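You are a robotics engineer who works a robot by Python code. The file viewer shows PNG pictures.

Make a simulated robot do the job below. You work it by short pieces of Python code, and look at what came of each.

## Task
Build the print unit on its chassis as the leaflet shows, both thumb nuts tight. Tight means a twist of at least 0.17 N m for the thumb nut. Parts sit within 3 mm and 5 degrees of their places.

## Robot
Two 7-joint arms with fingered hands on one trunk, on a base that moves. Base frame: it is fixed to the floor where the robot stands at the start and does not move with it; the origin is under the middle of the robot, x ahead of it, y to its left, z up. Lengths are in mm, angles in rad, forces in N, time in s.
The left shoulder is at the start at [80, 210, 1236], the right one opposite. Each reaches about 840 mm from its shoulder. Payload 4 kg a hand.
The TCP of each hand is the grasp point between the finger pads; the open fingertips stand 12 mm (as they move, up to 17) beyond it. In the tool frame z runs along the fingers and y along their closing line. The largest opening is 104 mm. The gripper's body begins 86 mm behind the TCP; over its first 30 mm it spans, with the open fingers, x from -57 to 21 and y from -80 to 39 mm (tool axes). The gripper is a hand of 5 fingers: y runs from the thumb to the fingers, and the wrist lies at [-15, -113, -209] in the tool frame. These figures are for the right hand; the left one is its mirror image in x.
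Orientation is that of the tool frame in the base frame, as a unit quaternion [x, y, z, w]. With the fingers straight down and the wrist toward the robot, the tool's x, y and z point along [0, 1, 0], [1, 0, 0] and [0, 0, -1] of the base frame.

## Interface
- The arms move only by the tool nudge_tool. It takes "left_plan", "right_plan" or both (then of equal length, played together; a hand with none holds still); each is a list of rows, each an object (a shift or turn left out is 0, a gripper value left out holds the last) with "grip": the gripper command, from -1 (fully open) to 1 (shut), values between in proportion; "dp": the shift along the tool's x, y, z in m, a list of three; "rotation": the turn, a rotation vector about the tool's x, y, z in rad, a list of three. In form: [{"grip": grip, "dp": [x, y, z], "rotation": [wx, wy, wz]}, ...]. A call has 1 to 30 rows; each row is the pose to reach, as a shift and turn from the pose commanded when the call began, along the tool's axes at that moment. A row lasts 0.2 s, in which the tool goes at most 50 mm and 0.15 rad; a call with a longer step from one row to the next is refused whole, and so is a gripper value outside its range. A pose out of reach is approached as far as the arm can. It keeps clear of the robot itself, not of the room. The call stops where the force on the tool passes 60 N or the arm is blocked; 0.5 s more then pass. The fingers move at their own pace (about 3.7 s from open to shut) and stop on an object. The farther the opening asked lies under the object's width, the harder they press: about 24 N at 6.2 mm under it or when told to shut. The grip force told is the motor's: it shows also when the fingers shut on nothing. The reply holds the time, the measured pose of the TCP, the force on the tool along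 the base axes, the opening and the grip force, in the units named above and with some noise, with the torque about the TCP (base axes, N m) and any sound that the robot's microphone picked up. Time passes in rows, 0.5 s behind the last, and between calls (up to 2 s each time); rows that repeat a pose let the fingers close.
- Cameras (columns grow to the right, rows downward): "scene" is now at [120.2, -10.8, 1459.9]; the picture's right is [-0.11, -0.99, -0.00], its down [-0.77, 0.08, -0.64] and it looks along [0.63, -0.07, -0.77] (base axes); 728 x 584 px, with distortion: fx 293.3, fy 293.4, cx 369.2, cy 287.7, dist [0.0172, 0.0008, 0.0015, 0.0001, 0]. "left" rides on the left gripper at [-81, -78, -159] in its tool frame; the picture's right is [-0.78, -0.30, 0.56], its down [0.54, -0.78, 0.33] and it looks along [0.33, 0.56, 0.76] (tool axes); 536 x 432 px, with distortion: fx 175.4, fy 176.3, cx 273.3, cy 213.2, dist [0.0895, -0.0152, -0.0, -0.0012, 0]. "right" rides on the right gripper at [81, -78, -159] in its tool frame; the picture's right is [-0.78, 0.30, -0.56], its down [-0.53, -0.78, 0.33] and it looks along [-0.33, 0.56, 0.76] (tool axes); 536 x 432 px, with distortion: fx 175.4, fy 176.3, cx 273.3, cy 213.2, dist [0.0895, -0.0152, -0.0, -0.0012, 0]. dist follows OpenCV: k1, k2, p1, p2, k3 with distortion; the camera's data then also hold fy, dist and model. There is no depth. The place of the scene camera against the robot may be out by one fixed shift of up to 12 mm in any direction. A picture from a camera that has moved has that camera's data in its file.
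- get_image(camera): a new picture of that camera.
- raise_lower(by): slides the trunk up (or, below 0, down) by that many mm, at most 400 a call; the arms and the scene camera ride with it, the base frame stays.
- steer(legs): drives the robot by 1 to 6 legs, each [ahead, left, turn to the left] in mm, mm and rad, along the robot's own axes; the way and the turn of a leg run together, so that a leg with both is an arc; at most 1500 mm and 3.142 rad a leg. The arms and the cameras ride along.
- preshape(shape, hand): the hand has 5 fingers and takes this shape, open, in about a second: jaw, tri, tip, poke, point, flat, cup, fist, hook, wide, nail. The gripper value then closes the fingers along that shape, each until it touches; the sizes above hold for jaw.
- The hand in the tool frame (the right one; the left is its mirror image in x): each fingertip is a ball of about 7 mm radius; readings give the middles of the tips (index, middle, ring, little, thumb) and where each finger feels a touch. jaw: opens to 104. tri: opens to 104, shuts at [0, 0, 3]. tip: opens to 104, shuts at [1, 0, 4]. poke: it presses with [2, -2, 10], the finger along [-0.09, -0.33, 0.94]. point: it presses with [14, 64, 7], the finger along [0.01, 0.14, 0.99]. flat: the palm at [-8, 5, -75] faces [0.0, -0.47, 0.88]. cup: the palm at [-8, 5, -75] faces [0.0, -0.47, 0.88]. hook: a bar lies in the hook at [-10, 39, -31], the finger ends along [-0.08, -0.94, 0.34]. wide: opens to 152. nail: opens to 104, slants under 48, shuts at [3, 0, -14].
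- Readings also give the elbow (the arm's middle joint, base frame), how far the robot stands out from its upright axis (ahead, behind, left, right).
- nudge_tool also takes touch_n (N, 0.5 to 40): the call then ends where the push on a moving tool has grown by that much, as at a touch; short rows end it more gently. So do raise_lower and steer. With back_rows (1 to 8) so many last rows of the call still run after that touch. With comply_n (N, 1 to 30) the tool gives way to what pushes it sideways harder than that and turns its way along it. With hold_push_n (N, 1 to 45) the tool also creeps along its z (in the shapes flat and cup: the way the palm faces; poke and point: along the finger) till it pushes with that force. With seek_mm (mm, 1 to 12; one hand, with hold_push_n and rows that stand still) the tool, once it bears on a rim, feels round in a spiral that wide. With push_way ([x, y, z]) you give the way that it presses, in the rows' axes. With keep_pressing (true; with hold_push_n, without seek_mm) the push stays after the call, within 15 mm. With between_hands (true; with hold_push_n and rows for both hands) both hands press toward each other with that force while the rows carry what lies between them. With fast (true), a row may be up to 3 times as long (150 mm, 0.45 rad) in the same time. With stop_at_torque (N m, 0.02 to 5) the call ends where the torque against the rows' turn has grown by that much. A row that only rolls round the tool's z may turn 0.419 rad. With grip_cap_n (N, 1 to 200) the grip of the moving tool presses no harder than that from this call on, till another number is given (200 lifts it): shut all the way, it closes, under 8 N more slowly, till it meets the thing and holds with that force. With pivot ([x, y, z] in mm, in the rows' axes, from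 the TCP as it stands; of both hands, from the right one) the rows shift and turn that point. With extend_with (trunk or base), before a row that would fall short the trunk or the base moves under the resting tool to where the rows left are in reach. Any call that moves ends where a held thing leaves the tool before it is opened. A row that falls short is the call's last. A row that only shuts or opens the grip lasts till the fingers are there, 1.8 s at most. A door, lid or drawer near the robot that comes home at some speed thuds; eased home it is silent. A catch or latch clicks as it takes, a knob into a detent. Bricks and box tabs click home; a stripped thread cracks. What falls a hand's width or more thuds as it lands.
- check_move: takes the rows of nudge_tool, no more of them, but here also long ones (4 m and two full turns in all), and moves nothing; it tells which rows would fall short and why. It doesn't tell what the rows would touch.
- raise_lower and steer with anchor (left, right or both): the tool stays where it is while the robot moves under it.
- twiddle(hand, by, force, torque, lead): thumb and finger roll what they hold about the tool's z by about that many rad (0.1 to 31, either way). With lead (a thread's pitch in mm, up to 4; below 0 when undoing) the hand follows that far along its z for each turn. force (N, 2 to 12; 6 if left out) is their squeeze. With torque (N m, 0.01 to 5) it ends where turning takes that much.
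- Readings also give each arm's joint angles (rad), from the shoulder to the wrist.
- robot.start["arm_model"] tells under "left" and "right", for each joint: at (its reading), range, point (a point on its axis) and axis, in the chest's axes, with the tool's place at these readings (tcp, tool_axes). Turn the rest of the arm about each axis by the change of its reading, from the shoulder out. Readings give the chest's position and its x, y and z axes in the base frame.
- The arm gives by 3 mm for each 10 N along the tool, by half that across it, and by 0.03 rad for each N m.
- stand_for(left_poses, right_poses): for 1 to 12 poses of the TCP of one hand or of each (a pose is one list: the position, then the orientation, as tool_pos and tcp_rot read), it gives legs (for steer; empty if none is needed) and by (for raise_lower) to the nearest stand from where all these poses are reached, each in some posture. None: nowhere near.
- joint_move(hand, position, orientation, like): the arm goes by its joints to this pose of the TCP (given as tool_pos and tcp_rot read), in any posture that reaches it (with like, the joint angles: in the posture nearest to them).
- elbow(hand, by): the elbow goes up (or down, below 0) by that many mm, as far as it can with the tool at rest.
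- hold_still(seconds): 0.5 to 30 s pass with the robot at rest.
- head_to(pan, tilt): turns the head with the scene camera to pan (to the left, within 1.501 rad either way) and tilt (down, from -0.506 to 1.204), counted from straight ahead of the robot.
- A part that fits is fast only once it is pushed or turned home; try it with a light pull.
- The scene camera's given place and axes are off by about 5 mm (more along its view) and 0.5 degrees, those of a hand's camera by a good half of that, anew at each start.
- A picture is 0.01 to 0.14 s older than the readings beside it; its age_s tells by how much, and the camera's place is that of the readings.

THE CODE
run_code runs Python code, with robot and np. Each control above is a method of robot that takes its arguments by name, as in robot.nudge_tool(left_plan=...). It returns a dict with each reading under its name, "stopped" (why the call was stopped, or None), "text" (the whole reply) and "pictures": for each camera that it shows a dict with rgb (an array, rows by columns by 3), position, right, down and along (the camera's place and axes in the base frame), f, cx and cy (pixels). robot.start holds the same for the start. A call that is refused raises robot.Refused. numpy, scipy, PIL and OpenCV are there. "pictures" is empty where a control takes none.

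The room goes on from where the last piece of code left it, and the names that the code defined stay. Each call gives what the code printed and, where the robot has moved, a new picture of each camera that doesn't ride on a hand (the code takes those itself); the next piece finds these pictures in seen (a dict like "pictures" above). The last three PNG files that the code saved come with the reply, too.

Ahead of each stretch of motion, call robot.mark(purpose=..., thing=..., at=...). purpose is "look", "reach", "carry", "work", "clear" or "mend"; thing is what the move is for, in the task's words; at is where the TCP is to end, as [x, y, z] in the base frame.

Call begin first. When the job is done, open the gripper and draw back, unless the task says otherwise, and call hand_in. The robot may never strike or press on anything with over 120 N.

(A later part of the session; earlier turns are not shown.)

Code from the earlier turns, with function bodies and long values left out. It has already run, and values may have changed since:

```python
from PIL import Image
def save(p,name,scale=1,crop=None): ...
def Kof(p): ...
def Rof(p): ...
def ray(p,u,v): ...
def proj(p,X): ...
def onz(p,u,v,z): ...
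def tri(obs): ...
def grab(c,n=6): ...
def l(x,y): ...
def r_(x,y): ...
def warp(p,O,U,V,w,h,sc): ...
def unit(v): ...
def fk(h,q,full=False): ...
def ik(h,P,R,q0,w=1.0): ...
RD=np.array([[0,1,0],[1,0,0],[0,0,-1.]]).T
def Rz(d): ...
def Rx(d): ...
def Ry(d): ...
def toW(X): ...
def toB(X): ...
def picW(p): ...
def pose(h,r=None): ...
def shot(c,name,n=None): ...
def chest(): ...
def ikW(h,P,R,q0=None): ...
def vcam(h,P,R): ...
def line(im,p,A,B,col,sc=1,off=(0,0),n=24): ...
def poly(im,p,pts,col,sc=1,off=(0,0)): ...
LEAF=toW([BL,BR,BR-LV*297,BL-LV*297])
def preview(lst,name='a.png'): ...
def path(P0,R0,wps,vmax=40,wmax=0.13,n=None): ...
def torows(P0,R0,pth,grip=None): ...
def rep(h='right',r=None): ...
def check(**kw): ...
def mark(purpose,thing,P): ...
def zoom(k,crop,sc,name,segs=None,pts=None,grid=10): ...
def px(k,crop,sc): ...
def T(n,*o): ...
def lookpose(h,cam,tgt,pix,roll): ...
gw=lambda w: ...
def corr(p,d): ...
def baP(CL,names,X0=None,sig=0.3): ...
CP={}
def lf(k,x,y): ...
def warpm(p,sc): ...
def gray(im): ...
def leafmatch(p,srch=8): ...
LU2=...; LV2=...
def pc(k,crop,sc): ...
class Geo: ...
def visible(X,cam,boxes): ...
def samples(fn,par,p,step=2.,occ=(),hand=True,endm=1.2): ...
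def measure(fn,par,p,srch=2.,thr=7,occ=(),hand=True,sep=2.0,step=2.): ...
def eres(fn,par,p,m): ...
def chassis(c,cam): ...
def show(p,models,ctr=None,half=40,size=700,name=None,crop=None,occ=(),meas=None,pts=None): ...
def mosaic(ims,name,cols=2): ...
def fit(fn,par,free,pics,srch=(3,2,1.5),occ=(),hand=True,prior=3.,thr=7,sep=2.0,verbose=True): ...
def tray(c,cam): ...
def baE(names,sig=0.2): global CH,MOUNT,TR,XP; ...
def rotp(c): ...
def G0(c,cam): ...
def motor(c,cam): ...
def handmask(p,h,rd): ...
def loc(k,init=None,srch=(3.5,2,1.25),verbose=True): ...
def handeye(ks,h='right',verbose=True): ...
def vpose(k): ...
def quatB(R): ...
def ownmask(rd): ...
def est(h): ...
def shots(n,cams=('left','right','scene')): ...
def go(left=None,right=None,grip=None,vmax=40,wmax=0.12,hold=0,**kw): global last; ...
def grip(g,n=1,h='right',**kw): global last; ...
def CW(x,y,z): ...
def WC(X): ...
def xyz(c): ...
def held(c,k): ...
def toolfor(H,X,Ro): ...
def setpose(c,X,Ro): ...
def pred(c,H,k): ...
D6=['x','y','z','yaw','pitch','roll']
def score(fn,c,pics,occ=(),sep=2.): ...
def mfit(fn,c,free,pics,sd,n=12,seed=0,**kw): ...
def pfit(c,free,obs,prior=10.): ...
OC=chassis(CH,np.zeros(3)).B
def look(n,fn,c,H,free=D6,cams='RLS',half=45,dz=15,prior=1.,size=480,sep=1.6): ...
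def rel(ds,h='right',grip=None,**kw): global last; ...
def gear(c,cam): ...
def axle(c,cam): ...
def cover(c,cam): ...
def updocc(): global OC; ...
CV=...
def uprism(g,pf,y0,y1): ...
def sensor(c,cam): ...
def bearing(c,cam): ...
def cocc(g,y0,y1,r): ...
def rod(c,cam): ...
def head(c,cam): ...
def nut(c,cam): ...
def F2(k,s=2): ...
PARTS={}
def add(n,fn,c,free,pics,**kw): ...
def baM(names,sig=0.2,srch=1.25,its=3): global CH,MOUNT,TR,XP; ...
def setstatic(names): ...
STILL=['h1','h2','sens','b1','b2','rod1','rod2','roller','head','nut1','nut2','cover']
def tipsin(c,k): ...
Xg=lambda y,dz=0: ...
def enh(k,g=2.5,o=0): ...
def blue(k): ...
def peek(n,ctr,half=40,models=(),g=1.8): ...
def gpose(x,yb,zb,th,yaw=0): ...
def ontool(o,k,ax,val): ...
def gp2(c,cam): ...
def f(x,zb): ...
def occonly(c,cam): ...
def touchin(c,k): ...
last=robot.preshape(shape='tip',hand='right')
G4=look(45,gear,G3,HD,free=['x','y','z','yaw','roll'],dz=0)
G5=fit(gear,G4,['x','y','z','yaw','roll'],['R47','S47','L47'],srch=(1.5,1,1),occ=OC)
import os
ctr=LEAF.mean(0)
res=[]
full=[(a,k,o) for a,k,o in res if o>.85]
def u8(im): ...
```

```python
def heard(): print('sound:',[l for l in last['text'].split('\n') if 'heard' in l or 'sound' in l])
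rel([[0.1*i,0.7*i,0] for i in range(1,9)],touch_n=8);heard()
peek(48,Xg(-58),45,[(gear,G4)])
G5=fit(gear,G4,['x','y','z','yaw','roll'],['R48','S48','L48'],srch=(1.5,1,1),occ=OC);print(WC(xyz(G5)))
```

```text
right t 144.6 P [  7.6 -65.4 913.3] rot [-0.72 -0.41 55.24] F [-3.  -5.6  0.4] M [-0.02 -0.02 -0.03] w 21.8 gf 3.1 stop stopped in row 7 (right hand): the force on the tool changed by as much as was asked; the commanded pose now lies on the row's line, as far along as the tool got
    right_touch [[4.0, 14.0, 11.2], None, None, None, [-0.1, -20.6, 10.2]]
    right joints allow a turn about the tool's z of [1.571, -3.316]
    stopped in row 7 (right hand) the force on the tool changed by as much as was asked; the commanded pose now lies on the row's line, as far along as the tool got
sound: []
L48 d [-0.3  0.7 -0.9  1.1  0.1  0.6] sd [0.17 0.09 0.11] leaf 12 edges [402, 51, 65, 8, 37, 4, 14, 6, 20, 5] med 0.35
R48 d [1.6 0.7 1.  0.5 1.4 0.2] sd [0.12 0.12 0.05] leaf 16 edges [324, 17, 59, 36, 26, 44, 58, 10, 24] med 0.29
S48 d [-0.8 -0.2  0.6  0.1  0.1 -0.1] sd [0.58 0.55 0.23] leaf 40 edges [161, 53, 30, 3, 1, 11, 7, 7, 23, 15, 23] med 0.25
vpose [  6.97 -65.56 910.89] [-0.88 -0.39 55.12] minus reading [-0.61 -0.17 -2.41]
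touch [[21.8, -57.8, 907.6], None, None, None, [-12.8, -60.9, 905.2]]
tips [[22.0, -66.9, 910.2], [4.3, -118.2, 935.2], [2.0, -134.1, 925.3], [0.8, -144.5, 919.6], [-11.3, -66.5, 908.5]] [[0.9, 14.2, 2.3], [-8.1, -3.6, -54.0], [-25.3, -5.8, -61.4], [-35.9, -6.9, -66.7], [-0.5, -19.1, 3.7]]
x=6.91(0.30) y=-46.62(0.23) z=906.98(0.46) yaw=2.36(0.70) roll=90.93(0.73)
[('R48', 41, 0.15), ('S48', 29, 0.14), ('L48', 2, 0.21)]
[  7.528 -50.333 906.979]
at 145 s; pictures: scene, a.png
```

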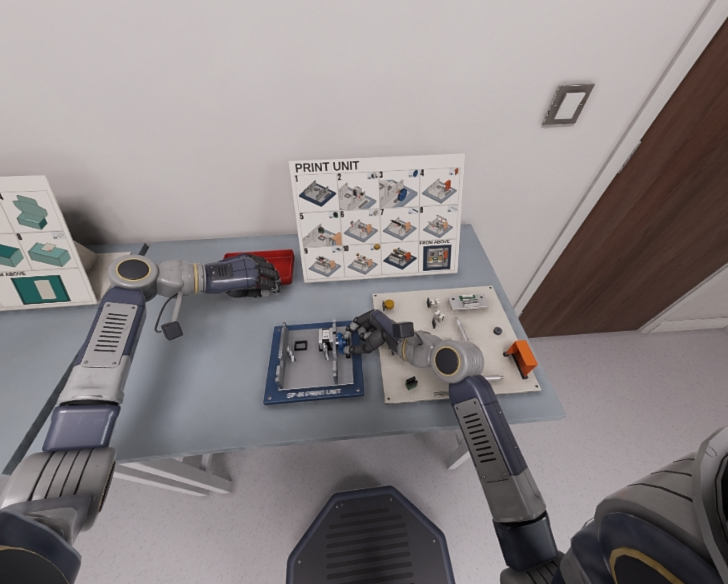

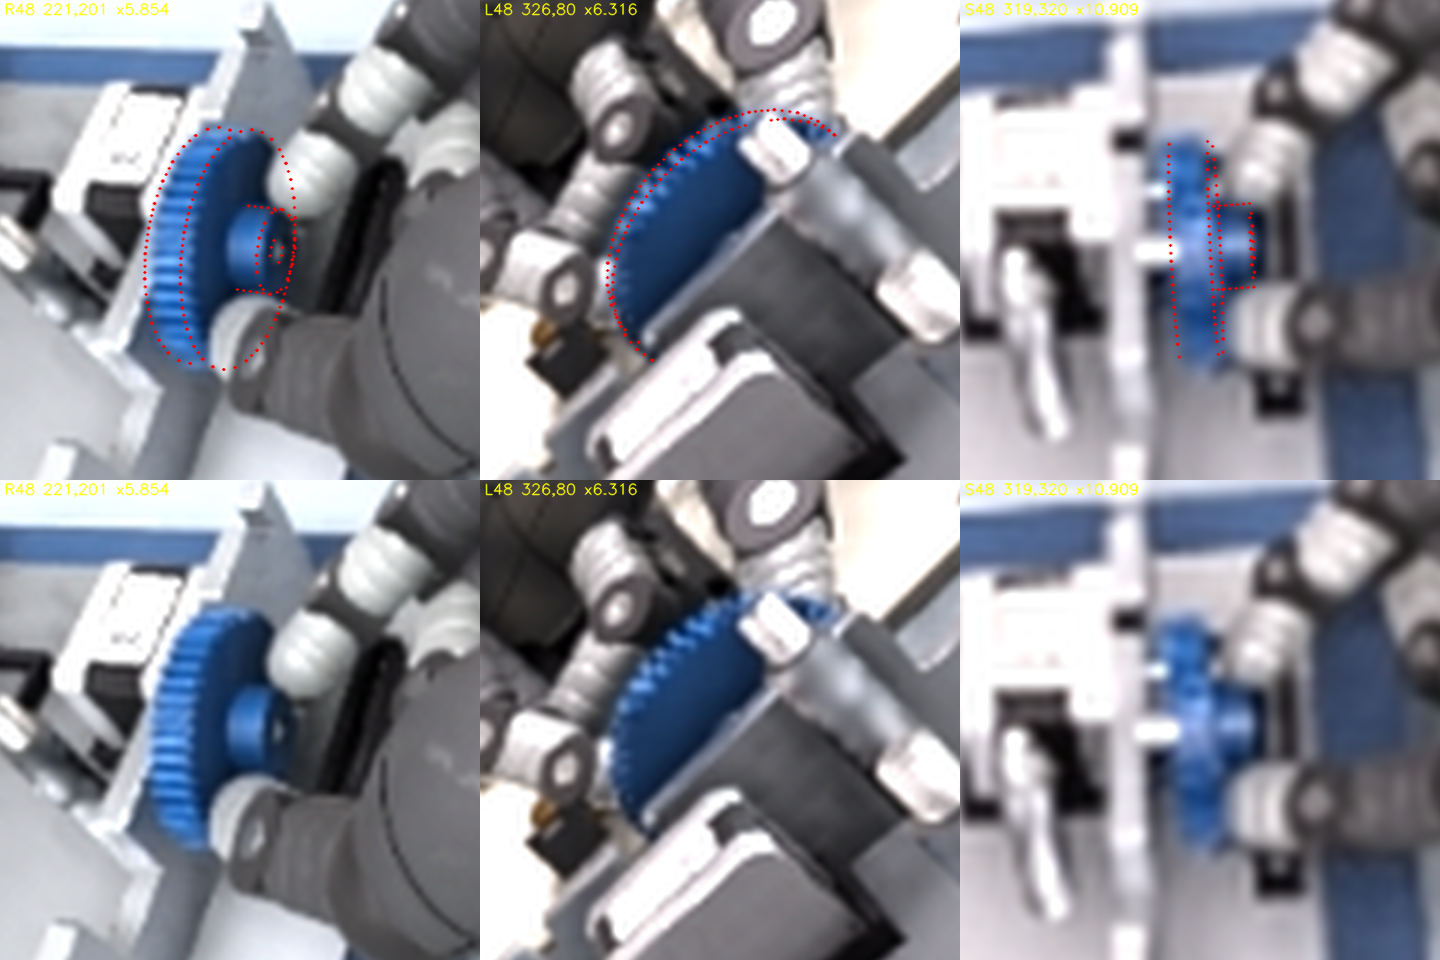

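```python
P0,R0=est('right')
R1=Rz(-5)@R0
pts=[(P0,R0)]+[(P0+[2.5*i/5,0,0],Rz(-5*i/5)@R0) for i in range(1,6)]+[(P0+[2.5,0,0],R1)]*2
last=robot.nudge_tool(right_plan=torows(P0,R0,pts,None),hold_push_n=15,push_way=[float(x) for x in R0.T@[0,1,0]]);rep();heard()
peek(49,Xg(-58),45,[(gear,G4)])
G5=fit(gear,G4,['x','y','z','yaw','roll'],['R49','S49','L49'],srch=(1.5,1,1),occ=OC);print(WC(xyz(G5)))
```

```text
right t 146.7 P [  7.9 -64.3 911.3] rot [-3.65 -4.33 55.42] F [ -6.8 -13.8   0.2] M [-0.05 -0.01  0.03] w 21.8 gf 4.1 stop None
    right_mean force [-10.66, -12.19, 0.08]
    right_touch [[3.1, 12.4, 10.3], None, None, None, [-0.5, -21.8, 10.0]]
    right joints allow a turn about the tool's z of [2.443, -3.491]
sound: []
L49 d [-1.4  0.2 -0.8 -0.3  2.1  2.4] sd [0.17 0.1  0.11] leaf 12 edges [418, 49, 66, 8, 39, 1, 17, 6, 20, 4] med 0.34
R49 d [ 2.2  1.   1.4  1.   1.5 -1.8] sd [0.14 0.11 0.06] leaf 19 edges [322, 17, 62, 32, 50, 79, 39, 21] med 0.28
S49 d [-0.1 -0.4  0.6 -0.1  0.1  0.5] sd [0.56 0.56 0.23] leaf 40 edges [159, 53, 31, 3, 5, 3, 7, 7, 23, 20, 23] med 0.26
vpose [  7.82 -64.29 910.51] [-3.66 -4.45 55.27] minus reading [-0.1   0.01 -0.79]
touch [[21.9, -58.9, 907.1], None, None, None, [-12.4, -58.2, 904.6]]
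tips [[21.1, -67.1, 910.3], [1.1, -118.2, 935.4], [-2.1, -133.5, 925.6], [-3.9, -143.1, 919.1], [-11.8, -66.1, 907.1]] [[1.0, 12.3, 1.7], [-8.3, -3.3, -55.8], [-25.2, -5.1, -63.1], [-36.1, -6.0, -67.3], [-2.9, -20.5, 2.1]]
x=7.33(0.29) y=-46.24(0.27) z=906.95(0.54) yaw=-0.57(0.81) roll=90.53(1.05)
[('R49', 42, 0.17), ('S49', 21, 0.12), ('L49', 2, 0.37)]
[  7.947 -49.953 906.945]
at 147 s; pictures: scene, a.png
```

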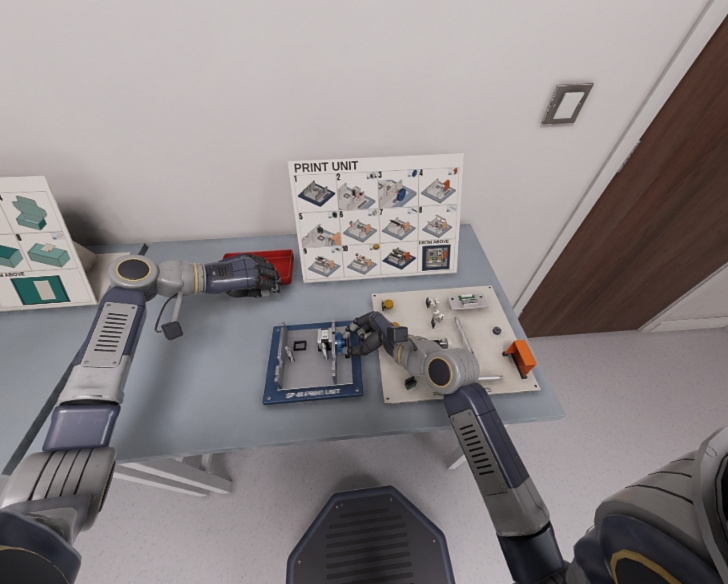

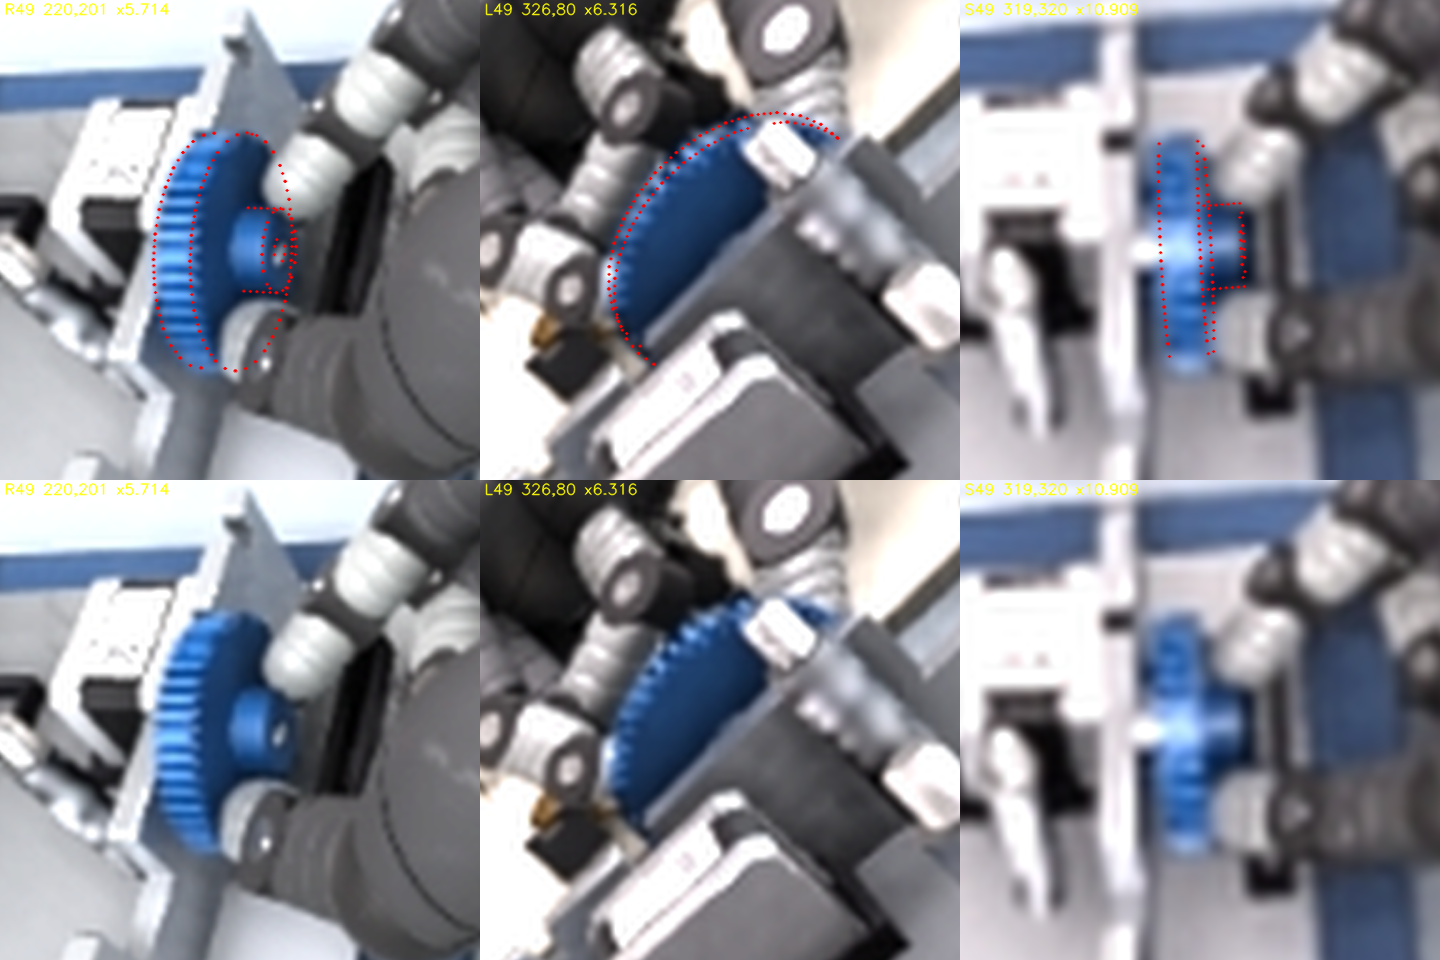

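```python
print(CV, PARTS['cover'][1])
P0,R0=est('right')
Rc=Rx(10)@Rz(90+CV['yaw'])@RD
wps=[(P0+[-1,-20,0],R0),(P0+[0,-60,60],R0),(np.array([-60,-420,985.]),Rc),(np.array([-60,-420,925.]),Rc),(np.array([-60,-420,985.]),Rc),(CW(18,-58,990),Rc),(CW(18,-58,935),Rc)]
check(right=wps)
```

```text
{'x': np.float64(-61.81029982208707), 'y': np.float64(-428.5505264492988), 'z': np.float64(864.542498820859), 'yaw': np.float64(-0.6084394791066987), 'l': np.float64(53.89462298156105), 't': 2.5, 'h': np.float64(62.57178396225483), 'w': np.float64(22.421969246467288), 'z0': 10, 'z1': 9} {'x': np.float64(-61.81029982208707), 'y': np.float64(-428.5505264492988), 'z': np.float64(864.542498820859), 'yaw': np.float64(-0.6084394791066987), 'l': np.float64(53.89462298156105), 't': 2.5, 'h': np.float64(62.57178396225483), 'w': np.float64(22.421969246467288), 'z0': 10, 'z1': 9}
every row is in reach
right fingertips at the last pose, as now bent (base frame): [[685.0, 81.0, 936.0], [684.0, 55.0, 991.0], [699.0, 46.0, 997.0], [708.0, 40.0, 1002.0], [677.0, 51.0, 930.0]]
at 147 s; pictures: scene
```

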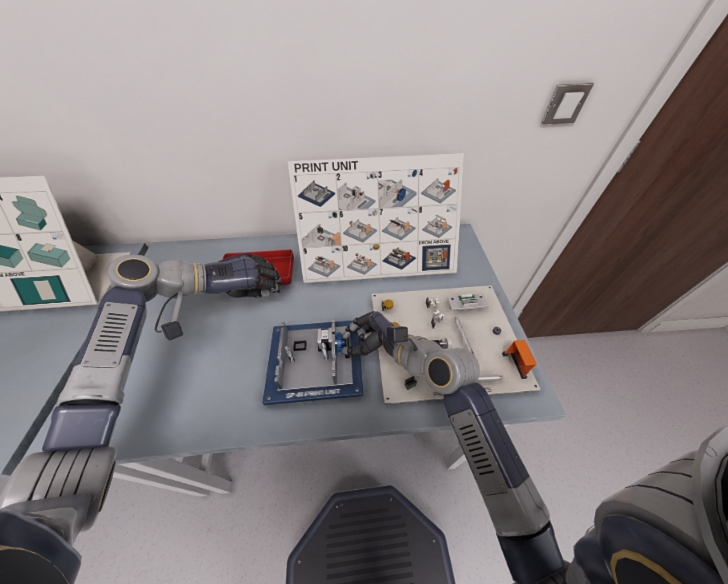

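```python
GS=dict(G5);GS.update(zip('xyz',Xg(-50.1,-.3)))
Rc=Rz(CV['yaw'])@Rx(10)@Rz(90)@RD
for X in([-60,-420,925],CW(18,-58,935),CW(18,-58,1000)): print(ikW('right',X,Rc))
P0,R0=est('right')
Ph=np.array([-61.8-2.5,-420,950.])
wps=[(P0+[-1,-5,0],R0),(P0+[-1,-22,1],R0),(P0+[0,-60,55],R0),(np.array([-60,-390,995.]),Rc),(Ph,Rc)]
mark('reach','orange cover',Ph)
go(right=wps,vmax=25,wmax=.12)
last=robot.preshape(shape='tri',hand='right');print(last['right_fingertips']);rep()
shots(50)
CV2=fit(cover,CV,['x','y','yaw','h','w','l'],['R50','S50','L50'],occ=OC,prior=1.)
mosaic([show(enh(k,1.3),[(cover,CV2)],xyz(CV)+[0,10,35],60,480,occ=OC) for k in('R50','S50','L50')]+[show(enh(k,1.3),[(gear,GS)],xyz(GS),45,480,occ=OC) for k in('S50','L50')],'a.png',3)
```

```text
(array([-1.654, -1.007,  1.795,  1.402,  1.8  , -1.751, -1.606]), np.float64(0.03), np.float64(0.14), 'elbow', array([-343., -535., 1071.]), 'wrist', array([ -47., -568., 1111.]))
(array([ 0.545,  0.85 , -1.198,  1.539,  1.395, -1.244, -0.82 ]), np.float64(0.0), np.float64(0.76), 'elbow', array([-167., -411., 1032.]), 'wrist', array([  31., -203., 1121.]))
(array([ 0.535,  1.03 , -1.183,  1.598,  1.517, -1.269, -0.683]), np.float64(0.0), np.float64(0.74), 'elbow', array([-137., -426., 1074.]), 'wrist', array([  31., -203., 1186.]))
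right t 147.8 P [   9.1 -101.9  946.7] rot [-3.44 -4.37 55.61] F [0.2 0.3 0. ] M [-0.03 -0.   -0.03] w 20.2 gf 0.1 stop stopped in row 4 (right hand): the held thing left the tool; the commanded pose is now the measured one
    right joints allow a turn about the tool's z of [1.396, -3.491]
    stopped in row 4 (right hand) the held thing left the tool; the commanded pose is now the measured one
[[8.5, 57.3, 2.9], [-9.0, 51.8, 5.2], [-25.1, -6.9, -55.7], [-36.1, -7.5, -61.5], [0.4, -58.1, 1.7]]
right t 148.7 P [   9.1 -102.2  947. ] rot [-3.44 -4.37 55.61] F [ 0.1  0.  -0.2] M [-0.    0.01  0.  ] w 94.8 gf 0.0 stop None
L50 d [ 0.5  0.3 -0.6 -0.   1.4  1.1] sd [0.18 0.1  0.11] leaf 12 edges [410, 47, 65, 8, 16, 39, 3, 6, 40, 3, 18, 20, 1] med 0.33
R50 d [3.2 0.2 1.1 2.2 2.5 0.2] sd [0.14 0.13 0.06] leaf 26 edges [304, 19, 50, 19, 12, 62, 32, 54, 1, 39] med 0.34
S50 d [-0.2 -0.5  0.6 -0.2 -0.1  0.2] sd [0.55 0.56 0.23] leaf 40 edges [166, 53, 30, 10, 5, 19, 21] med 0.26
vpose [   8.54 -102.21  943.97] [-3.42 -4.28 55.53] minus reading [-0.52 -0.01 -3.03]
x=-61.63(0.47) y=-428.67(0.58) yaw=-0.25(0.65) h=62.08(0.87) w=22.43(1.00) l=54.29(0.51)
[('R50', 0, 0), ('S50', 23, 0.07), ('L50', 1, 0.68)]
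at 149 s; pictures: scene, a.png
```

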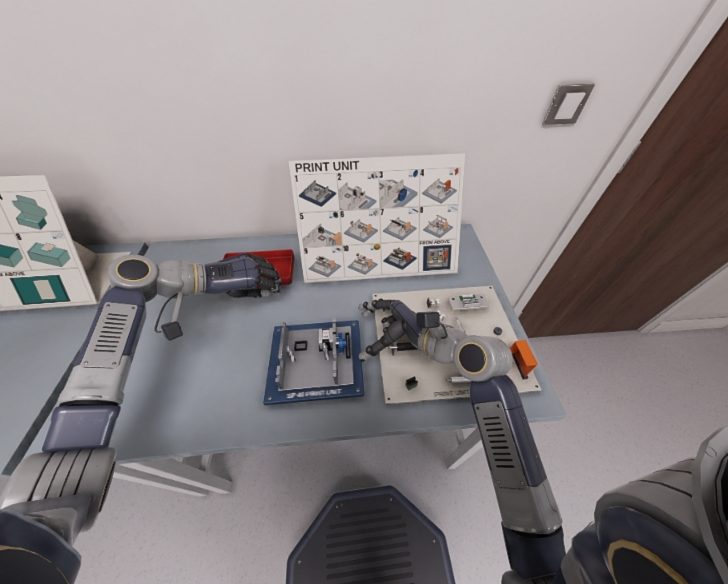

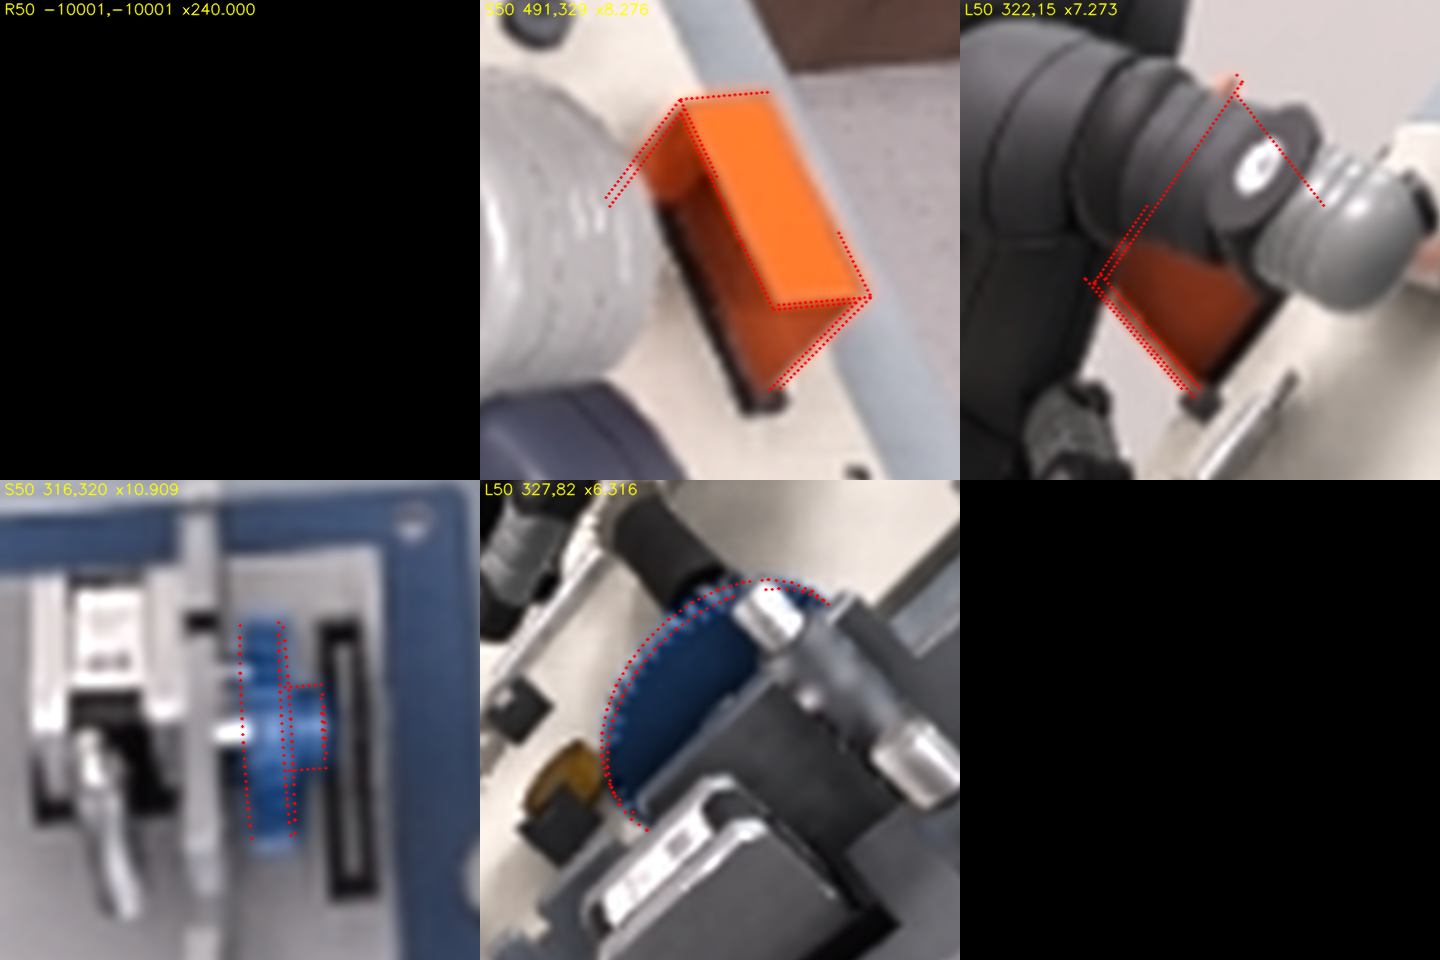

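```python
GS=fit(gear,GS,['y'],['S50','R50'],srch=(1.5,1,1),occ=OC);print(WC(xyz(GS)))
Rc=Rz(CV['yaw'])@Rx(7)@Rz(90)@RD
wps=[(np.array([-55,-380,1000.]),Rc),(Ph,Rc)]
go(right=wps,vmax=30,wmax=.12,grip=gw(42),hold=1);print(last['right_fingertips'],last['right_joint angles'])
shots(51)
CV2=fit(cover,CV,['x','y','yaw','h','w','l'],['R51','S50','S51','L51'],occ=OC,prior=1.)
mosaic([show(enh(k,1.3),ms,xyz(CV)+[0,10,45],60,480,occ=OC) for ms in([(cover,CV2)],[]) for k in('R51','S51','L51')],'a.png',3)
save(CP['R51']['rgb'],'b.png') if False else Image.fromarray(CP['R51']['rgb']).resize((1072,864)).save('b.png')
```

```text
y=-47.42(0.20)
[('S50', 20, 0.27), ('R50', 53, 0.15)]
[  7.777 -51.13  907.472]
right t 153.5 P [ -64.5 -419.1  950.8] rot [89.27 -0.25  7.26] F [-0.6  0.6  0.2] M [0.03 0.02 0.  ] w 41.3 gf 0.1 stop None
    right joints allow a turn about the tool's z of [2.618, -1.92]
[[7.6, 28.3, 3.8], [-8.5, 28.6, 3.9], [-25.0, -8.3, -55.1], [-36.1, -8.2, -61.3], [0.7, -28.9, 2.8]] [1.471, 0.932, -1.171, 1.506, 1.684, -1.885, -1.499]
L51 d [-0.8  0.4 -1.2 -0.2  1.9  2.5] sd [0.17 0.09 0.11] leaf 12 edges [422, 60, 65, 7, 15, 42, 3, 6, 43, 10, 18, 20, 9] med 0.33
R51 d [-0.6  1.9 -0.3 -0.7  1.4 -1. ] sd [0.33 0.31 0.31] leaf 14 edges [86, 48, 2, 17, 16, 17, 11] med 0.39
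S51 d [-0.3 -0.2  0.7  0.1  0.2  0.4] sd [0.56 0.55 0.22] leaf 40 edges [162, 70, 31, 3, 5, 11, 7, 6, 53, 24, 23, 18, 15] med 0.27
vpose [ -64.36 -419.65  948.83] [89.3  -0.26  7.19] minus reading [ 0.14 -0.51 -1.97]
x=-61.51(0.24) y=-428.86(0.18) yaw=-0.11(0.37) h=62.48(0.38) w=23.14(0.30) l=53.80(0.47)
[('R51', 31, 0.09), ('S50', 11, 0.14), ('S51', 6, 0.14), ('L51', 9, 0.06)]
at 153 s; pictures: scene, a.png, b.png
```

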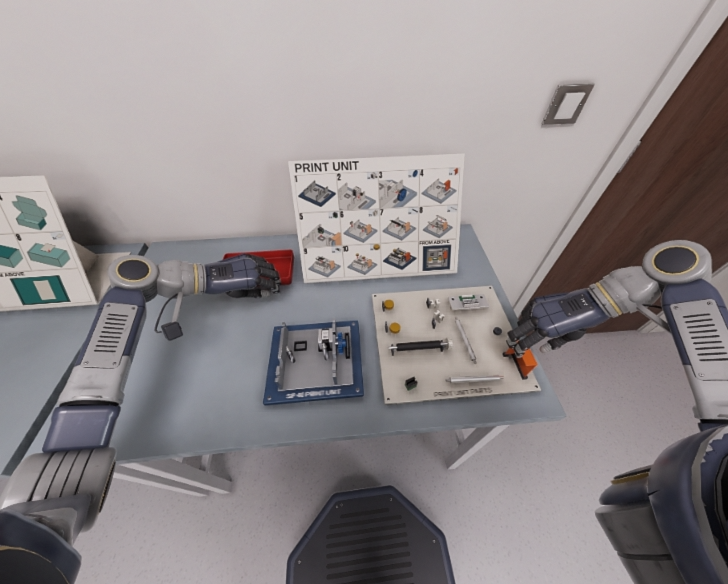

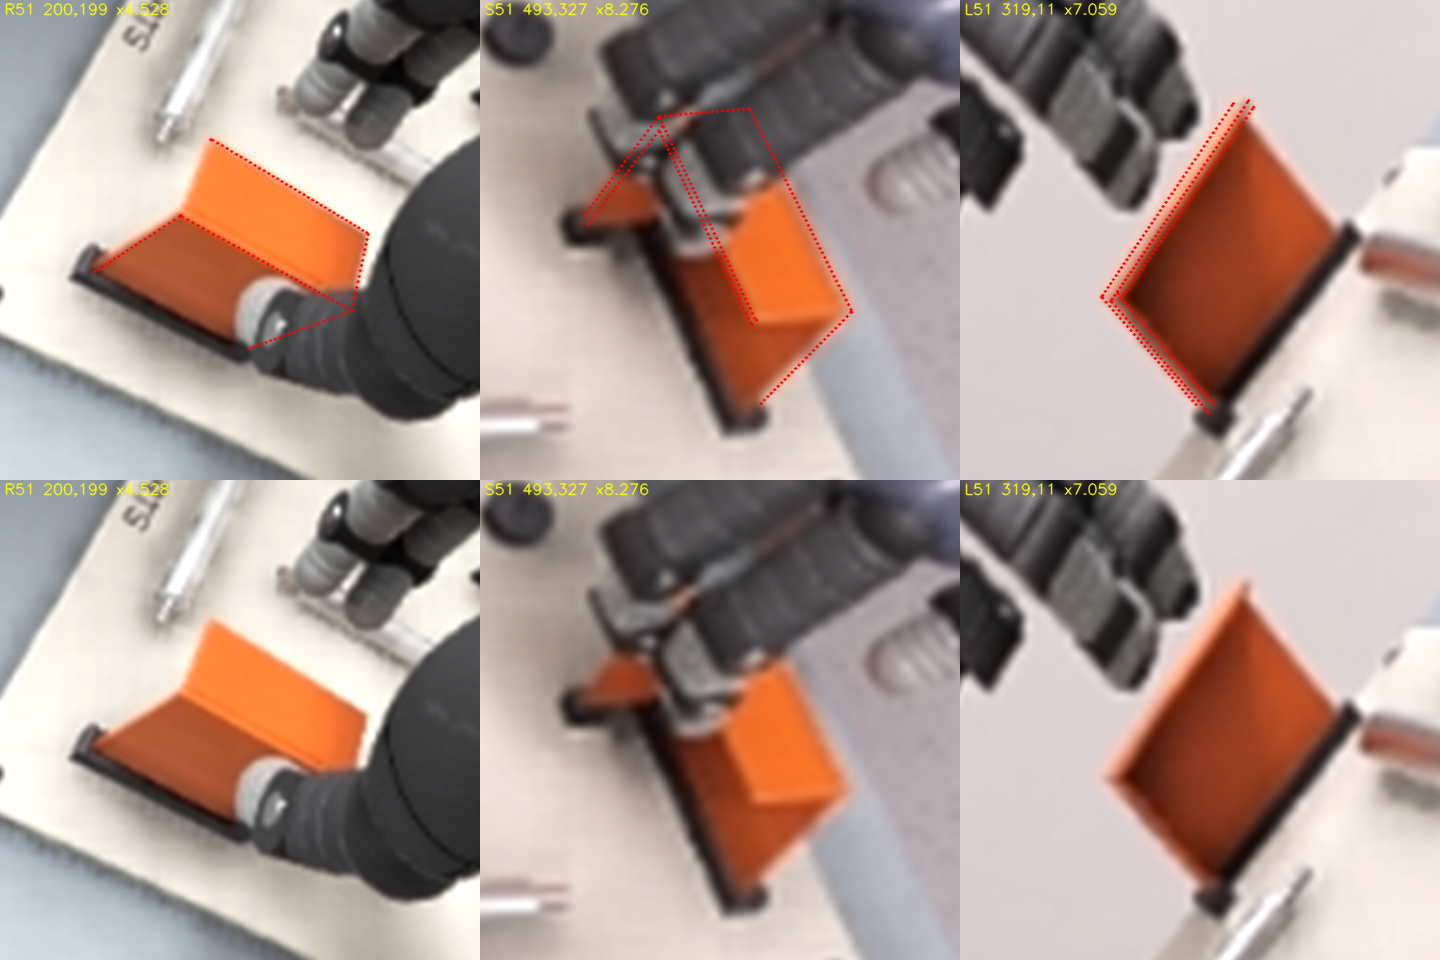

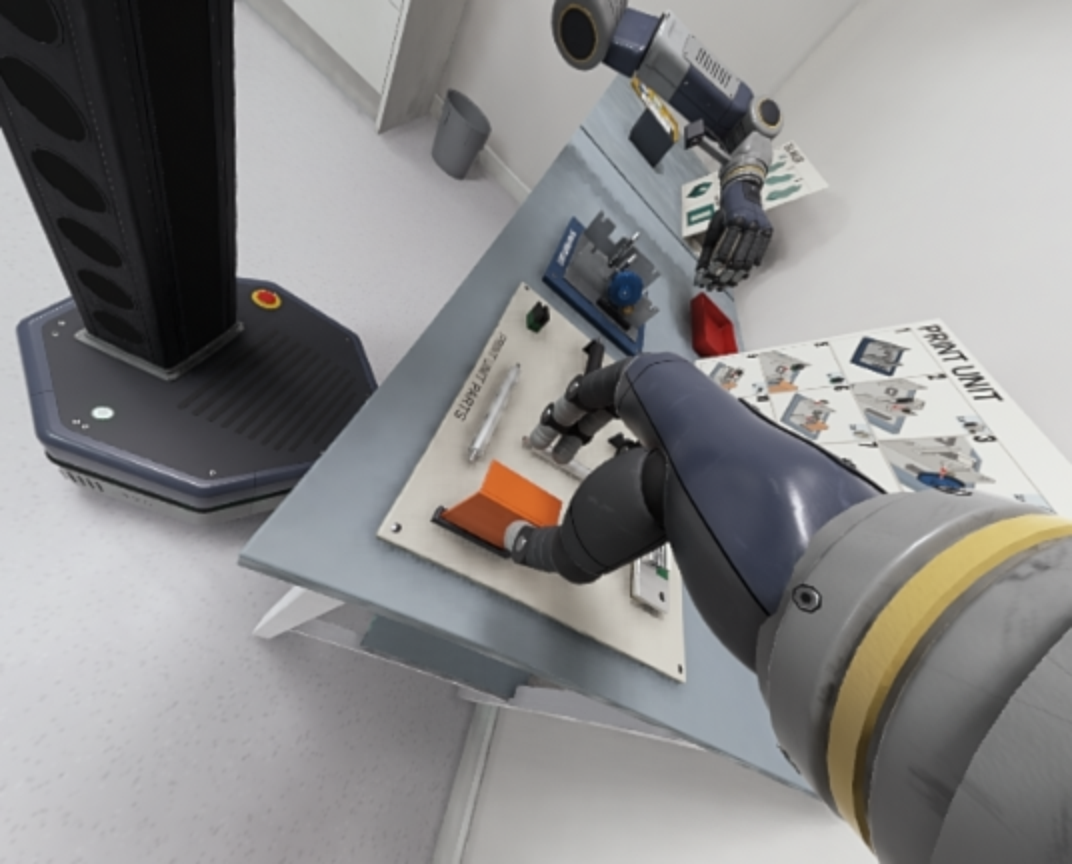

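```python
PARTS['gear']=(gear,GS,['y']);STILL.remove('cover');setstatic(STILL)
Rc=Rz(CV2['yaw'])@Rx(7)@Rz(90)@RD
Pg=np.array([-61,-418.4,926.])
mark('reach','orange cover',Pg)
go(right=[(Pg,Rc)],vmax=8,grip=gw(34),hold=1)
assert last['stopped'] is None
shots(52);tipsin(CV2,'R52')
CV3=fit(cover,CV2,['x','y','z'],['R52'],occ=OC,prior=1.)
mosaic([show(enh(k,1.3),ms,xyz(CV)+[0,10,45],60,480,occ=OC) for ms in([(cover,CV2)],) for k in('R52','S52','L52')],'a.png',3)
```

```text
right t 154.6 P [ -60.8 -418.7  928.1] rot [89.95 -0.02  7.  ] F [-0.3  0.3 -0.5] M [-0.    0.03  0.01] w 32.2 gf 0.0 stop None
    right joints allow a turn about the tool's z of [2.793, -1.92]
L52 d [-0.8  0.2 -1.3 -0.2  1.7  2.8] sd [0.17 0.09 0.11] leaf 11 edges [421, 64, 65, 8, 15, 43, 3, 6, 43, 10, 19, 19] med 0.34
R52 d [0.4 1.9 0.1 0.1 0.8 0.7] sd [0.3  0.35 0.3 ] leaf 16 edges [90, 46, 2, 21, 20, 14] med 0.36
S52 d [-0.5  0.2  0.7  0.7  0.4  0.5] sd [0.58 0.64 0.24] leaf 40 edges [160, 68, 31, 3, 5, 11, 8, 6, 53, 24, 23, 18] med 0.29
vpose [ -60.33 -418.5   926.98] [89.87 -0.01  7.14] minus reading [ 0.49  0.21 -1.12]
tips in part frame [[-6.3, 35.0, 61.5], [1.4, -13.2, 55.8]]
x=-61.51(1.00) y=-428.69(0.46) z=864.41(0.68)
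[('R52', 28, 0.06)]
at 155 s; pictures: scene, a.png
```

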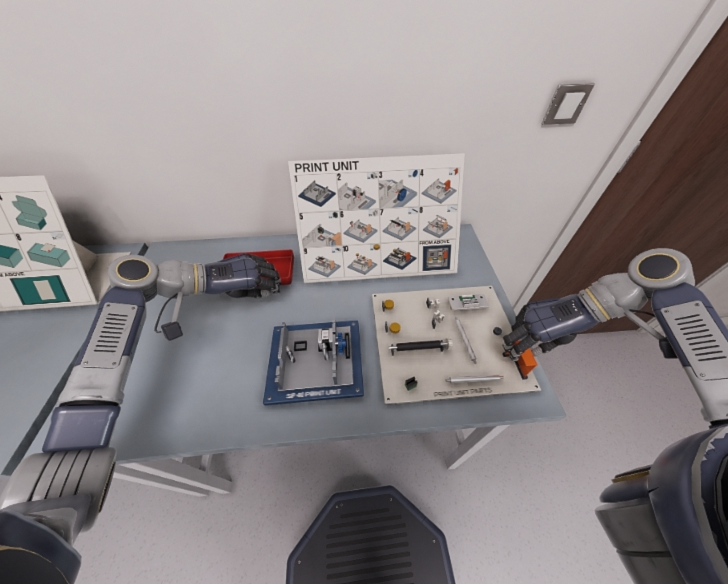

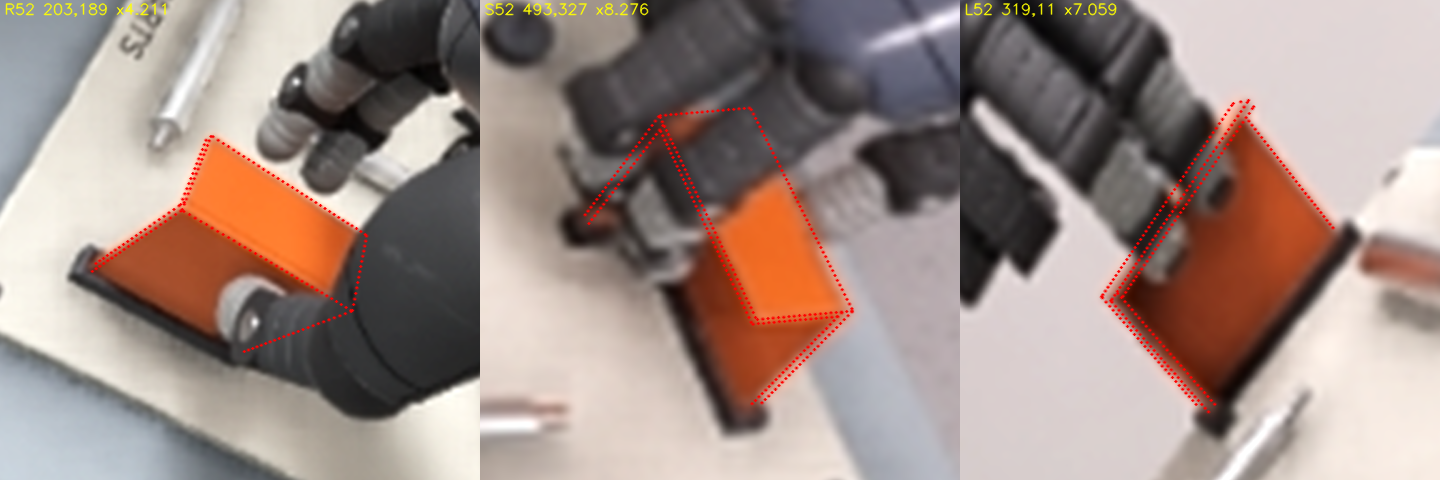

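```python
rel([[0,-.2,-1]],grip=1,grip_cap_n=14)
grip(1,2)
print(last['right_fingertips'])
shots(53);touchin(CV2,'R53')
CV3=fit(cover,dict(CV2,pitch=0,roll=0),D6,['R53','L53','S53'],occ=OC,prior=1.)
mosaic([show(enh(k,1.3),ms,xyz(CV)+[0,10,45],60,480,occ=OC) for ms in([(cover,CV3)],) for k in('R53','S53','L53')],'a.png',3)
```

```text
right t 155.3 P [ -60.5 -417.8  927.7] rot [89.74 -0.26  7.03] F [0.3 0.3 1.3] M [-0.04 -0.01  0.  ] w 18.9 gf 0.1 stop None
    right_touch [[8.8, 10.7, 1.0], [-9.1, 10.4, 1.3], None, None, [0.1, -11.9, 3.3]]
    right joints allow a turn about the tool's z of [2.793, -1.92]
right t 156.2 P [ -60.6 -419.3  927.4] rot [89.74 -0.17  6.9 ] F [ 0.1 -2.9  0.2] M [-0.14 -0.01  0.03] w 16.8 gf 13.9 stop None
    right_mean force [-0.56, -1.22, 0.2]
    right_touch [[8.7, 10.2, -1.8], [-9.1, 10.8, -0.8], None, None, [0.6, -12.0, 3.0]]
    right joints allow a turn about the tool's z of [2.793, -1.92]
[8.2, 12.7, 3.9] [0.1, -16.9, 3.3]
[[8.2, 12.7, 3.9], [-9.1, 14.2, 2.8], [-24.2, -7.1, -60.9], [-36.1, -6.6, -65.8], [0.1, -16.9, 3.3]]
L53 d [-0.1 -0.  -0.6 -0.4  1.   1.7] sd [0.17 0.09 0.11] leaf 11 edges [416, 64, 65, 8, 15, 39, 3, 6, 43, 10, 18, 19] med 0.31
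R53 d [-0.8  2.5  0.2 -0.8  1.7 -0.2] sd [0.33 0.35 0.32] leaf 15 edges [89, 47, 2, 20, 22, 13] med 0.33
S53 d [-0.4  0.2  0.8  0.6  0.2  0.5] sd [0.56 0.64 0.24] leaf 40 edges [165, 68, 31, 3, 5, 11, 8, 7, 52, 24, 23, 18] med 0.29
vpose [ -60.26 -420.69  925.72] [89.75 -0.08  6.92] minus reading [ 0.34 -1.41 -1.68]
touch in part frame [[-7.4, 18.1, 64.2], [10.4, 18.8, 63.3], [0.6, -3.4, 56.8]]
x=-61.93(0.38) y=-428.70(0.71) z=865.04(0.35) yaw=-0.31(0.65) pitch=0.53(0.50) roll=1.43(0.67)
[('R53', 15, 0.07), ('L53', 10, 0.05), ('S53', 10, 0.18)]
at 156 s; pictures: scene, a.png
```

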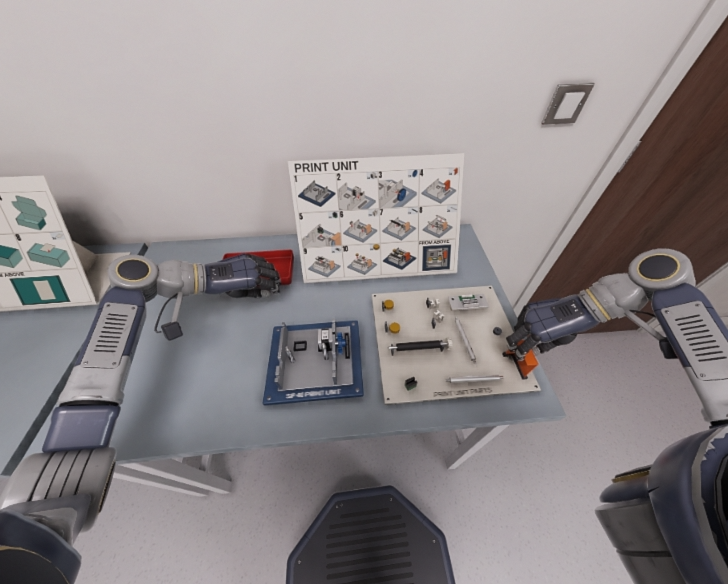

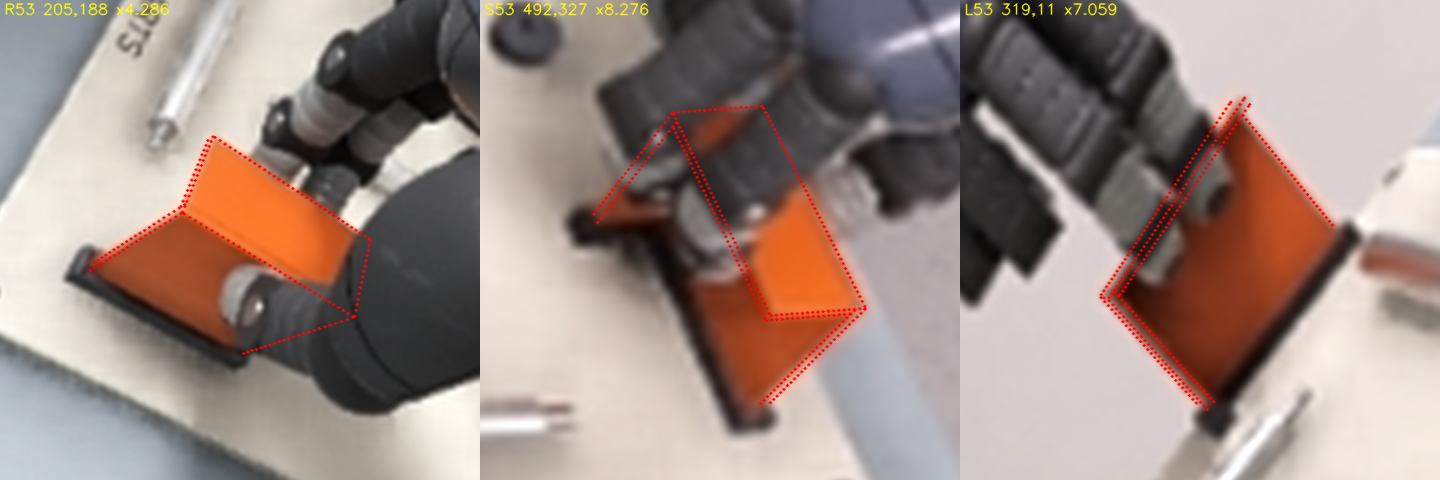

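```python
mark('carry','orange cover',CW(18,-60,936))
rel([[0,-.8,2],[0,-1.5,4],[0,-1.5,4],[0,-1.5,4]])
print(last['right_fingertips'])
shots(54)
CV4=fit(cover,pred(CV3,held(CV3,'R53'),'R54'),D6,['R54','L54','S54'],occ=OC,prior=1.5);touchin(CV4,'R54')
mosaic([show(enh(k,1.3),ms,xyz(CV)+[0,10,45],60,480,occ=OC) for ms in([(cover,CV4)],) for k in('R54','S54','L54')],'a.png',3)
```

```text
right t 157.2 P [ -59.7 -421.7  930.4] rot [89.85 -0.16  6.9 ] F [ 0.4 -2.2 -0.2] M [-0.16 -0.03  0.02] w 16.1 gf 14.3 stop None
    right_mean force [-0.69, -2.18, -0.88]
    right_touch [[8.8, 12.1, -2.3], [-9.7, 12.0, -1.9], None, None, [-0.2, -11.1, 2.7]]
    right joints allow a turn about the tool's z of [2.793, -1.92]
[[8.2, 12.7, 3.9], [-9.4, 12.6, 2.4], [-25.3, -4.9, -65.4], [-37.1, -4.9, -69.9], [0.8, -16.0, 1.7]]
L54 d [-0.2 -0.  -0.6 -0.3  1.   1.8] sd [0.17 0.09 0.11] leaf 11 edges [426, 64, 65, 8, 15, 40, 2, 6, 43, 10, 19, 19] med 0.32
R54 d [0.  0.8 1.2 0.4 0.4 1.1] sd [0.33 0.35 0.33] leaf 15 edges [91, 47, 2, 21, 21, 12] med 0.38
S54 d [-0.4  0.4  0.8  0.9  0.2  0.6] sd [0.57 0.66 0.25] leaf 40 edges [164, 69, 31, 3, 5, 11, 8, 7, 53, 23, 23, 18] med 0.29
vpose [ -60.14 -422.57  929.26] [89.76 -0.13  6.87] minus reading [-0.44 -0.86 -1.14]
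x=-61.55(0.45) y=-427.70(1.11) z=869.57(0.42) yaw=0.49(0.81) pitch=-0.02(0.62) roll=3.74(1.04)
[('R54', 15, 0.14), ('L54', 10, 0.17), ('S54', 10, 0.2)]
touch in part frame [[-7.2, 21.1, 62.2], [11.3, 20.8, 61.8], [1.5, -1.9, 55.9]]
at 157 s; pictures: scene, a.png
```

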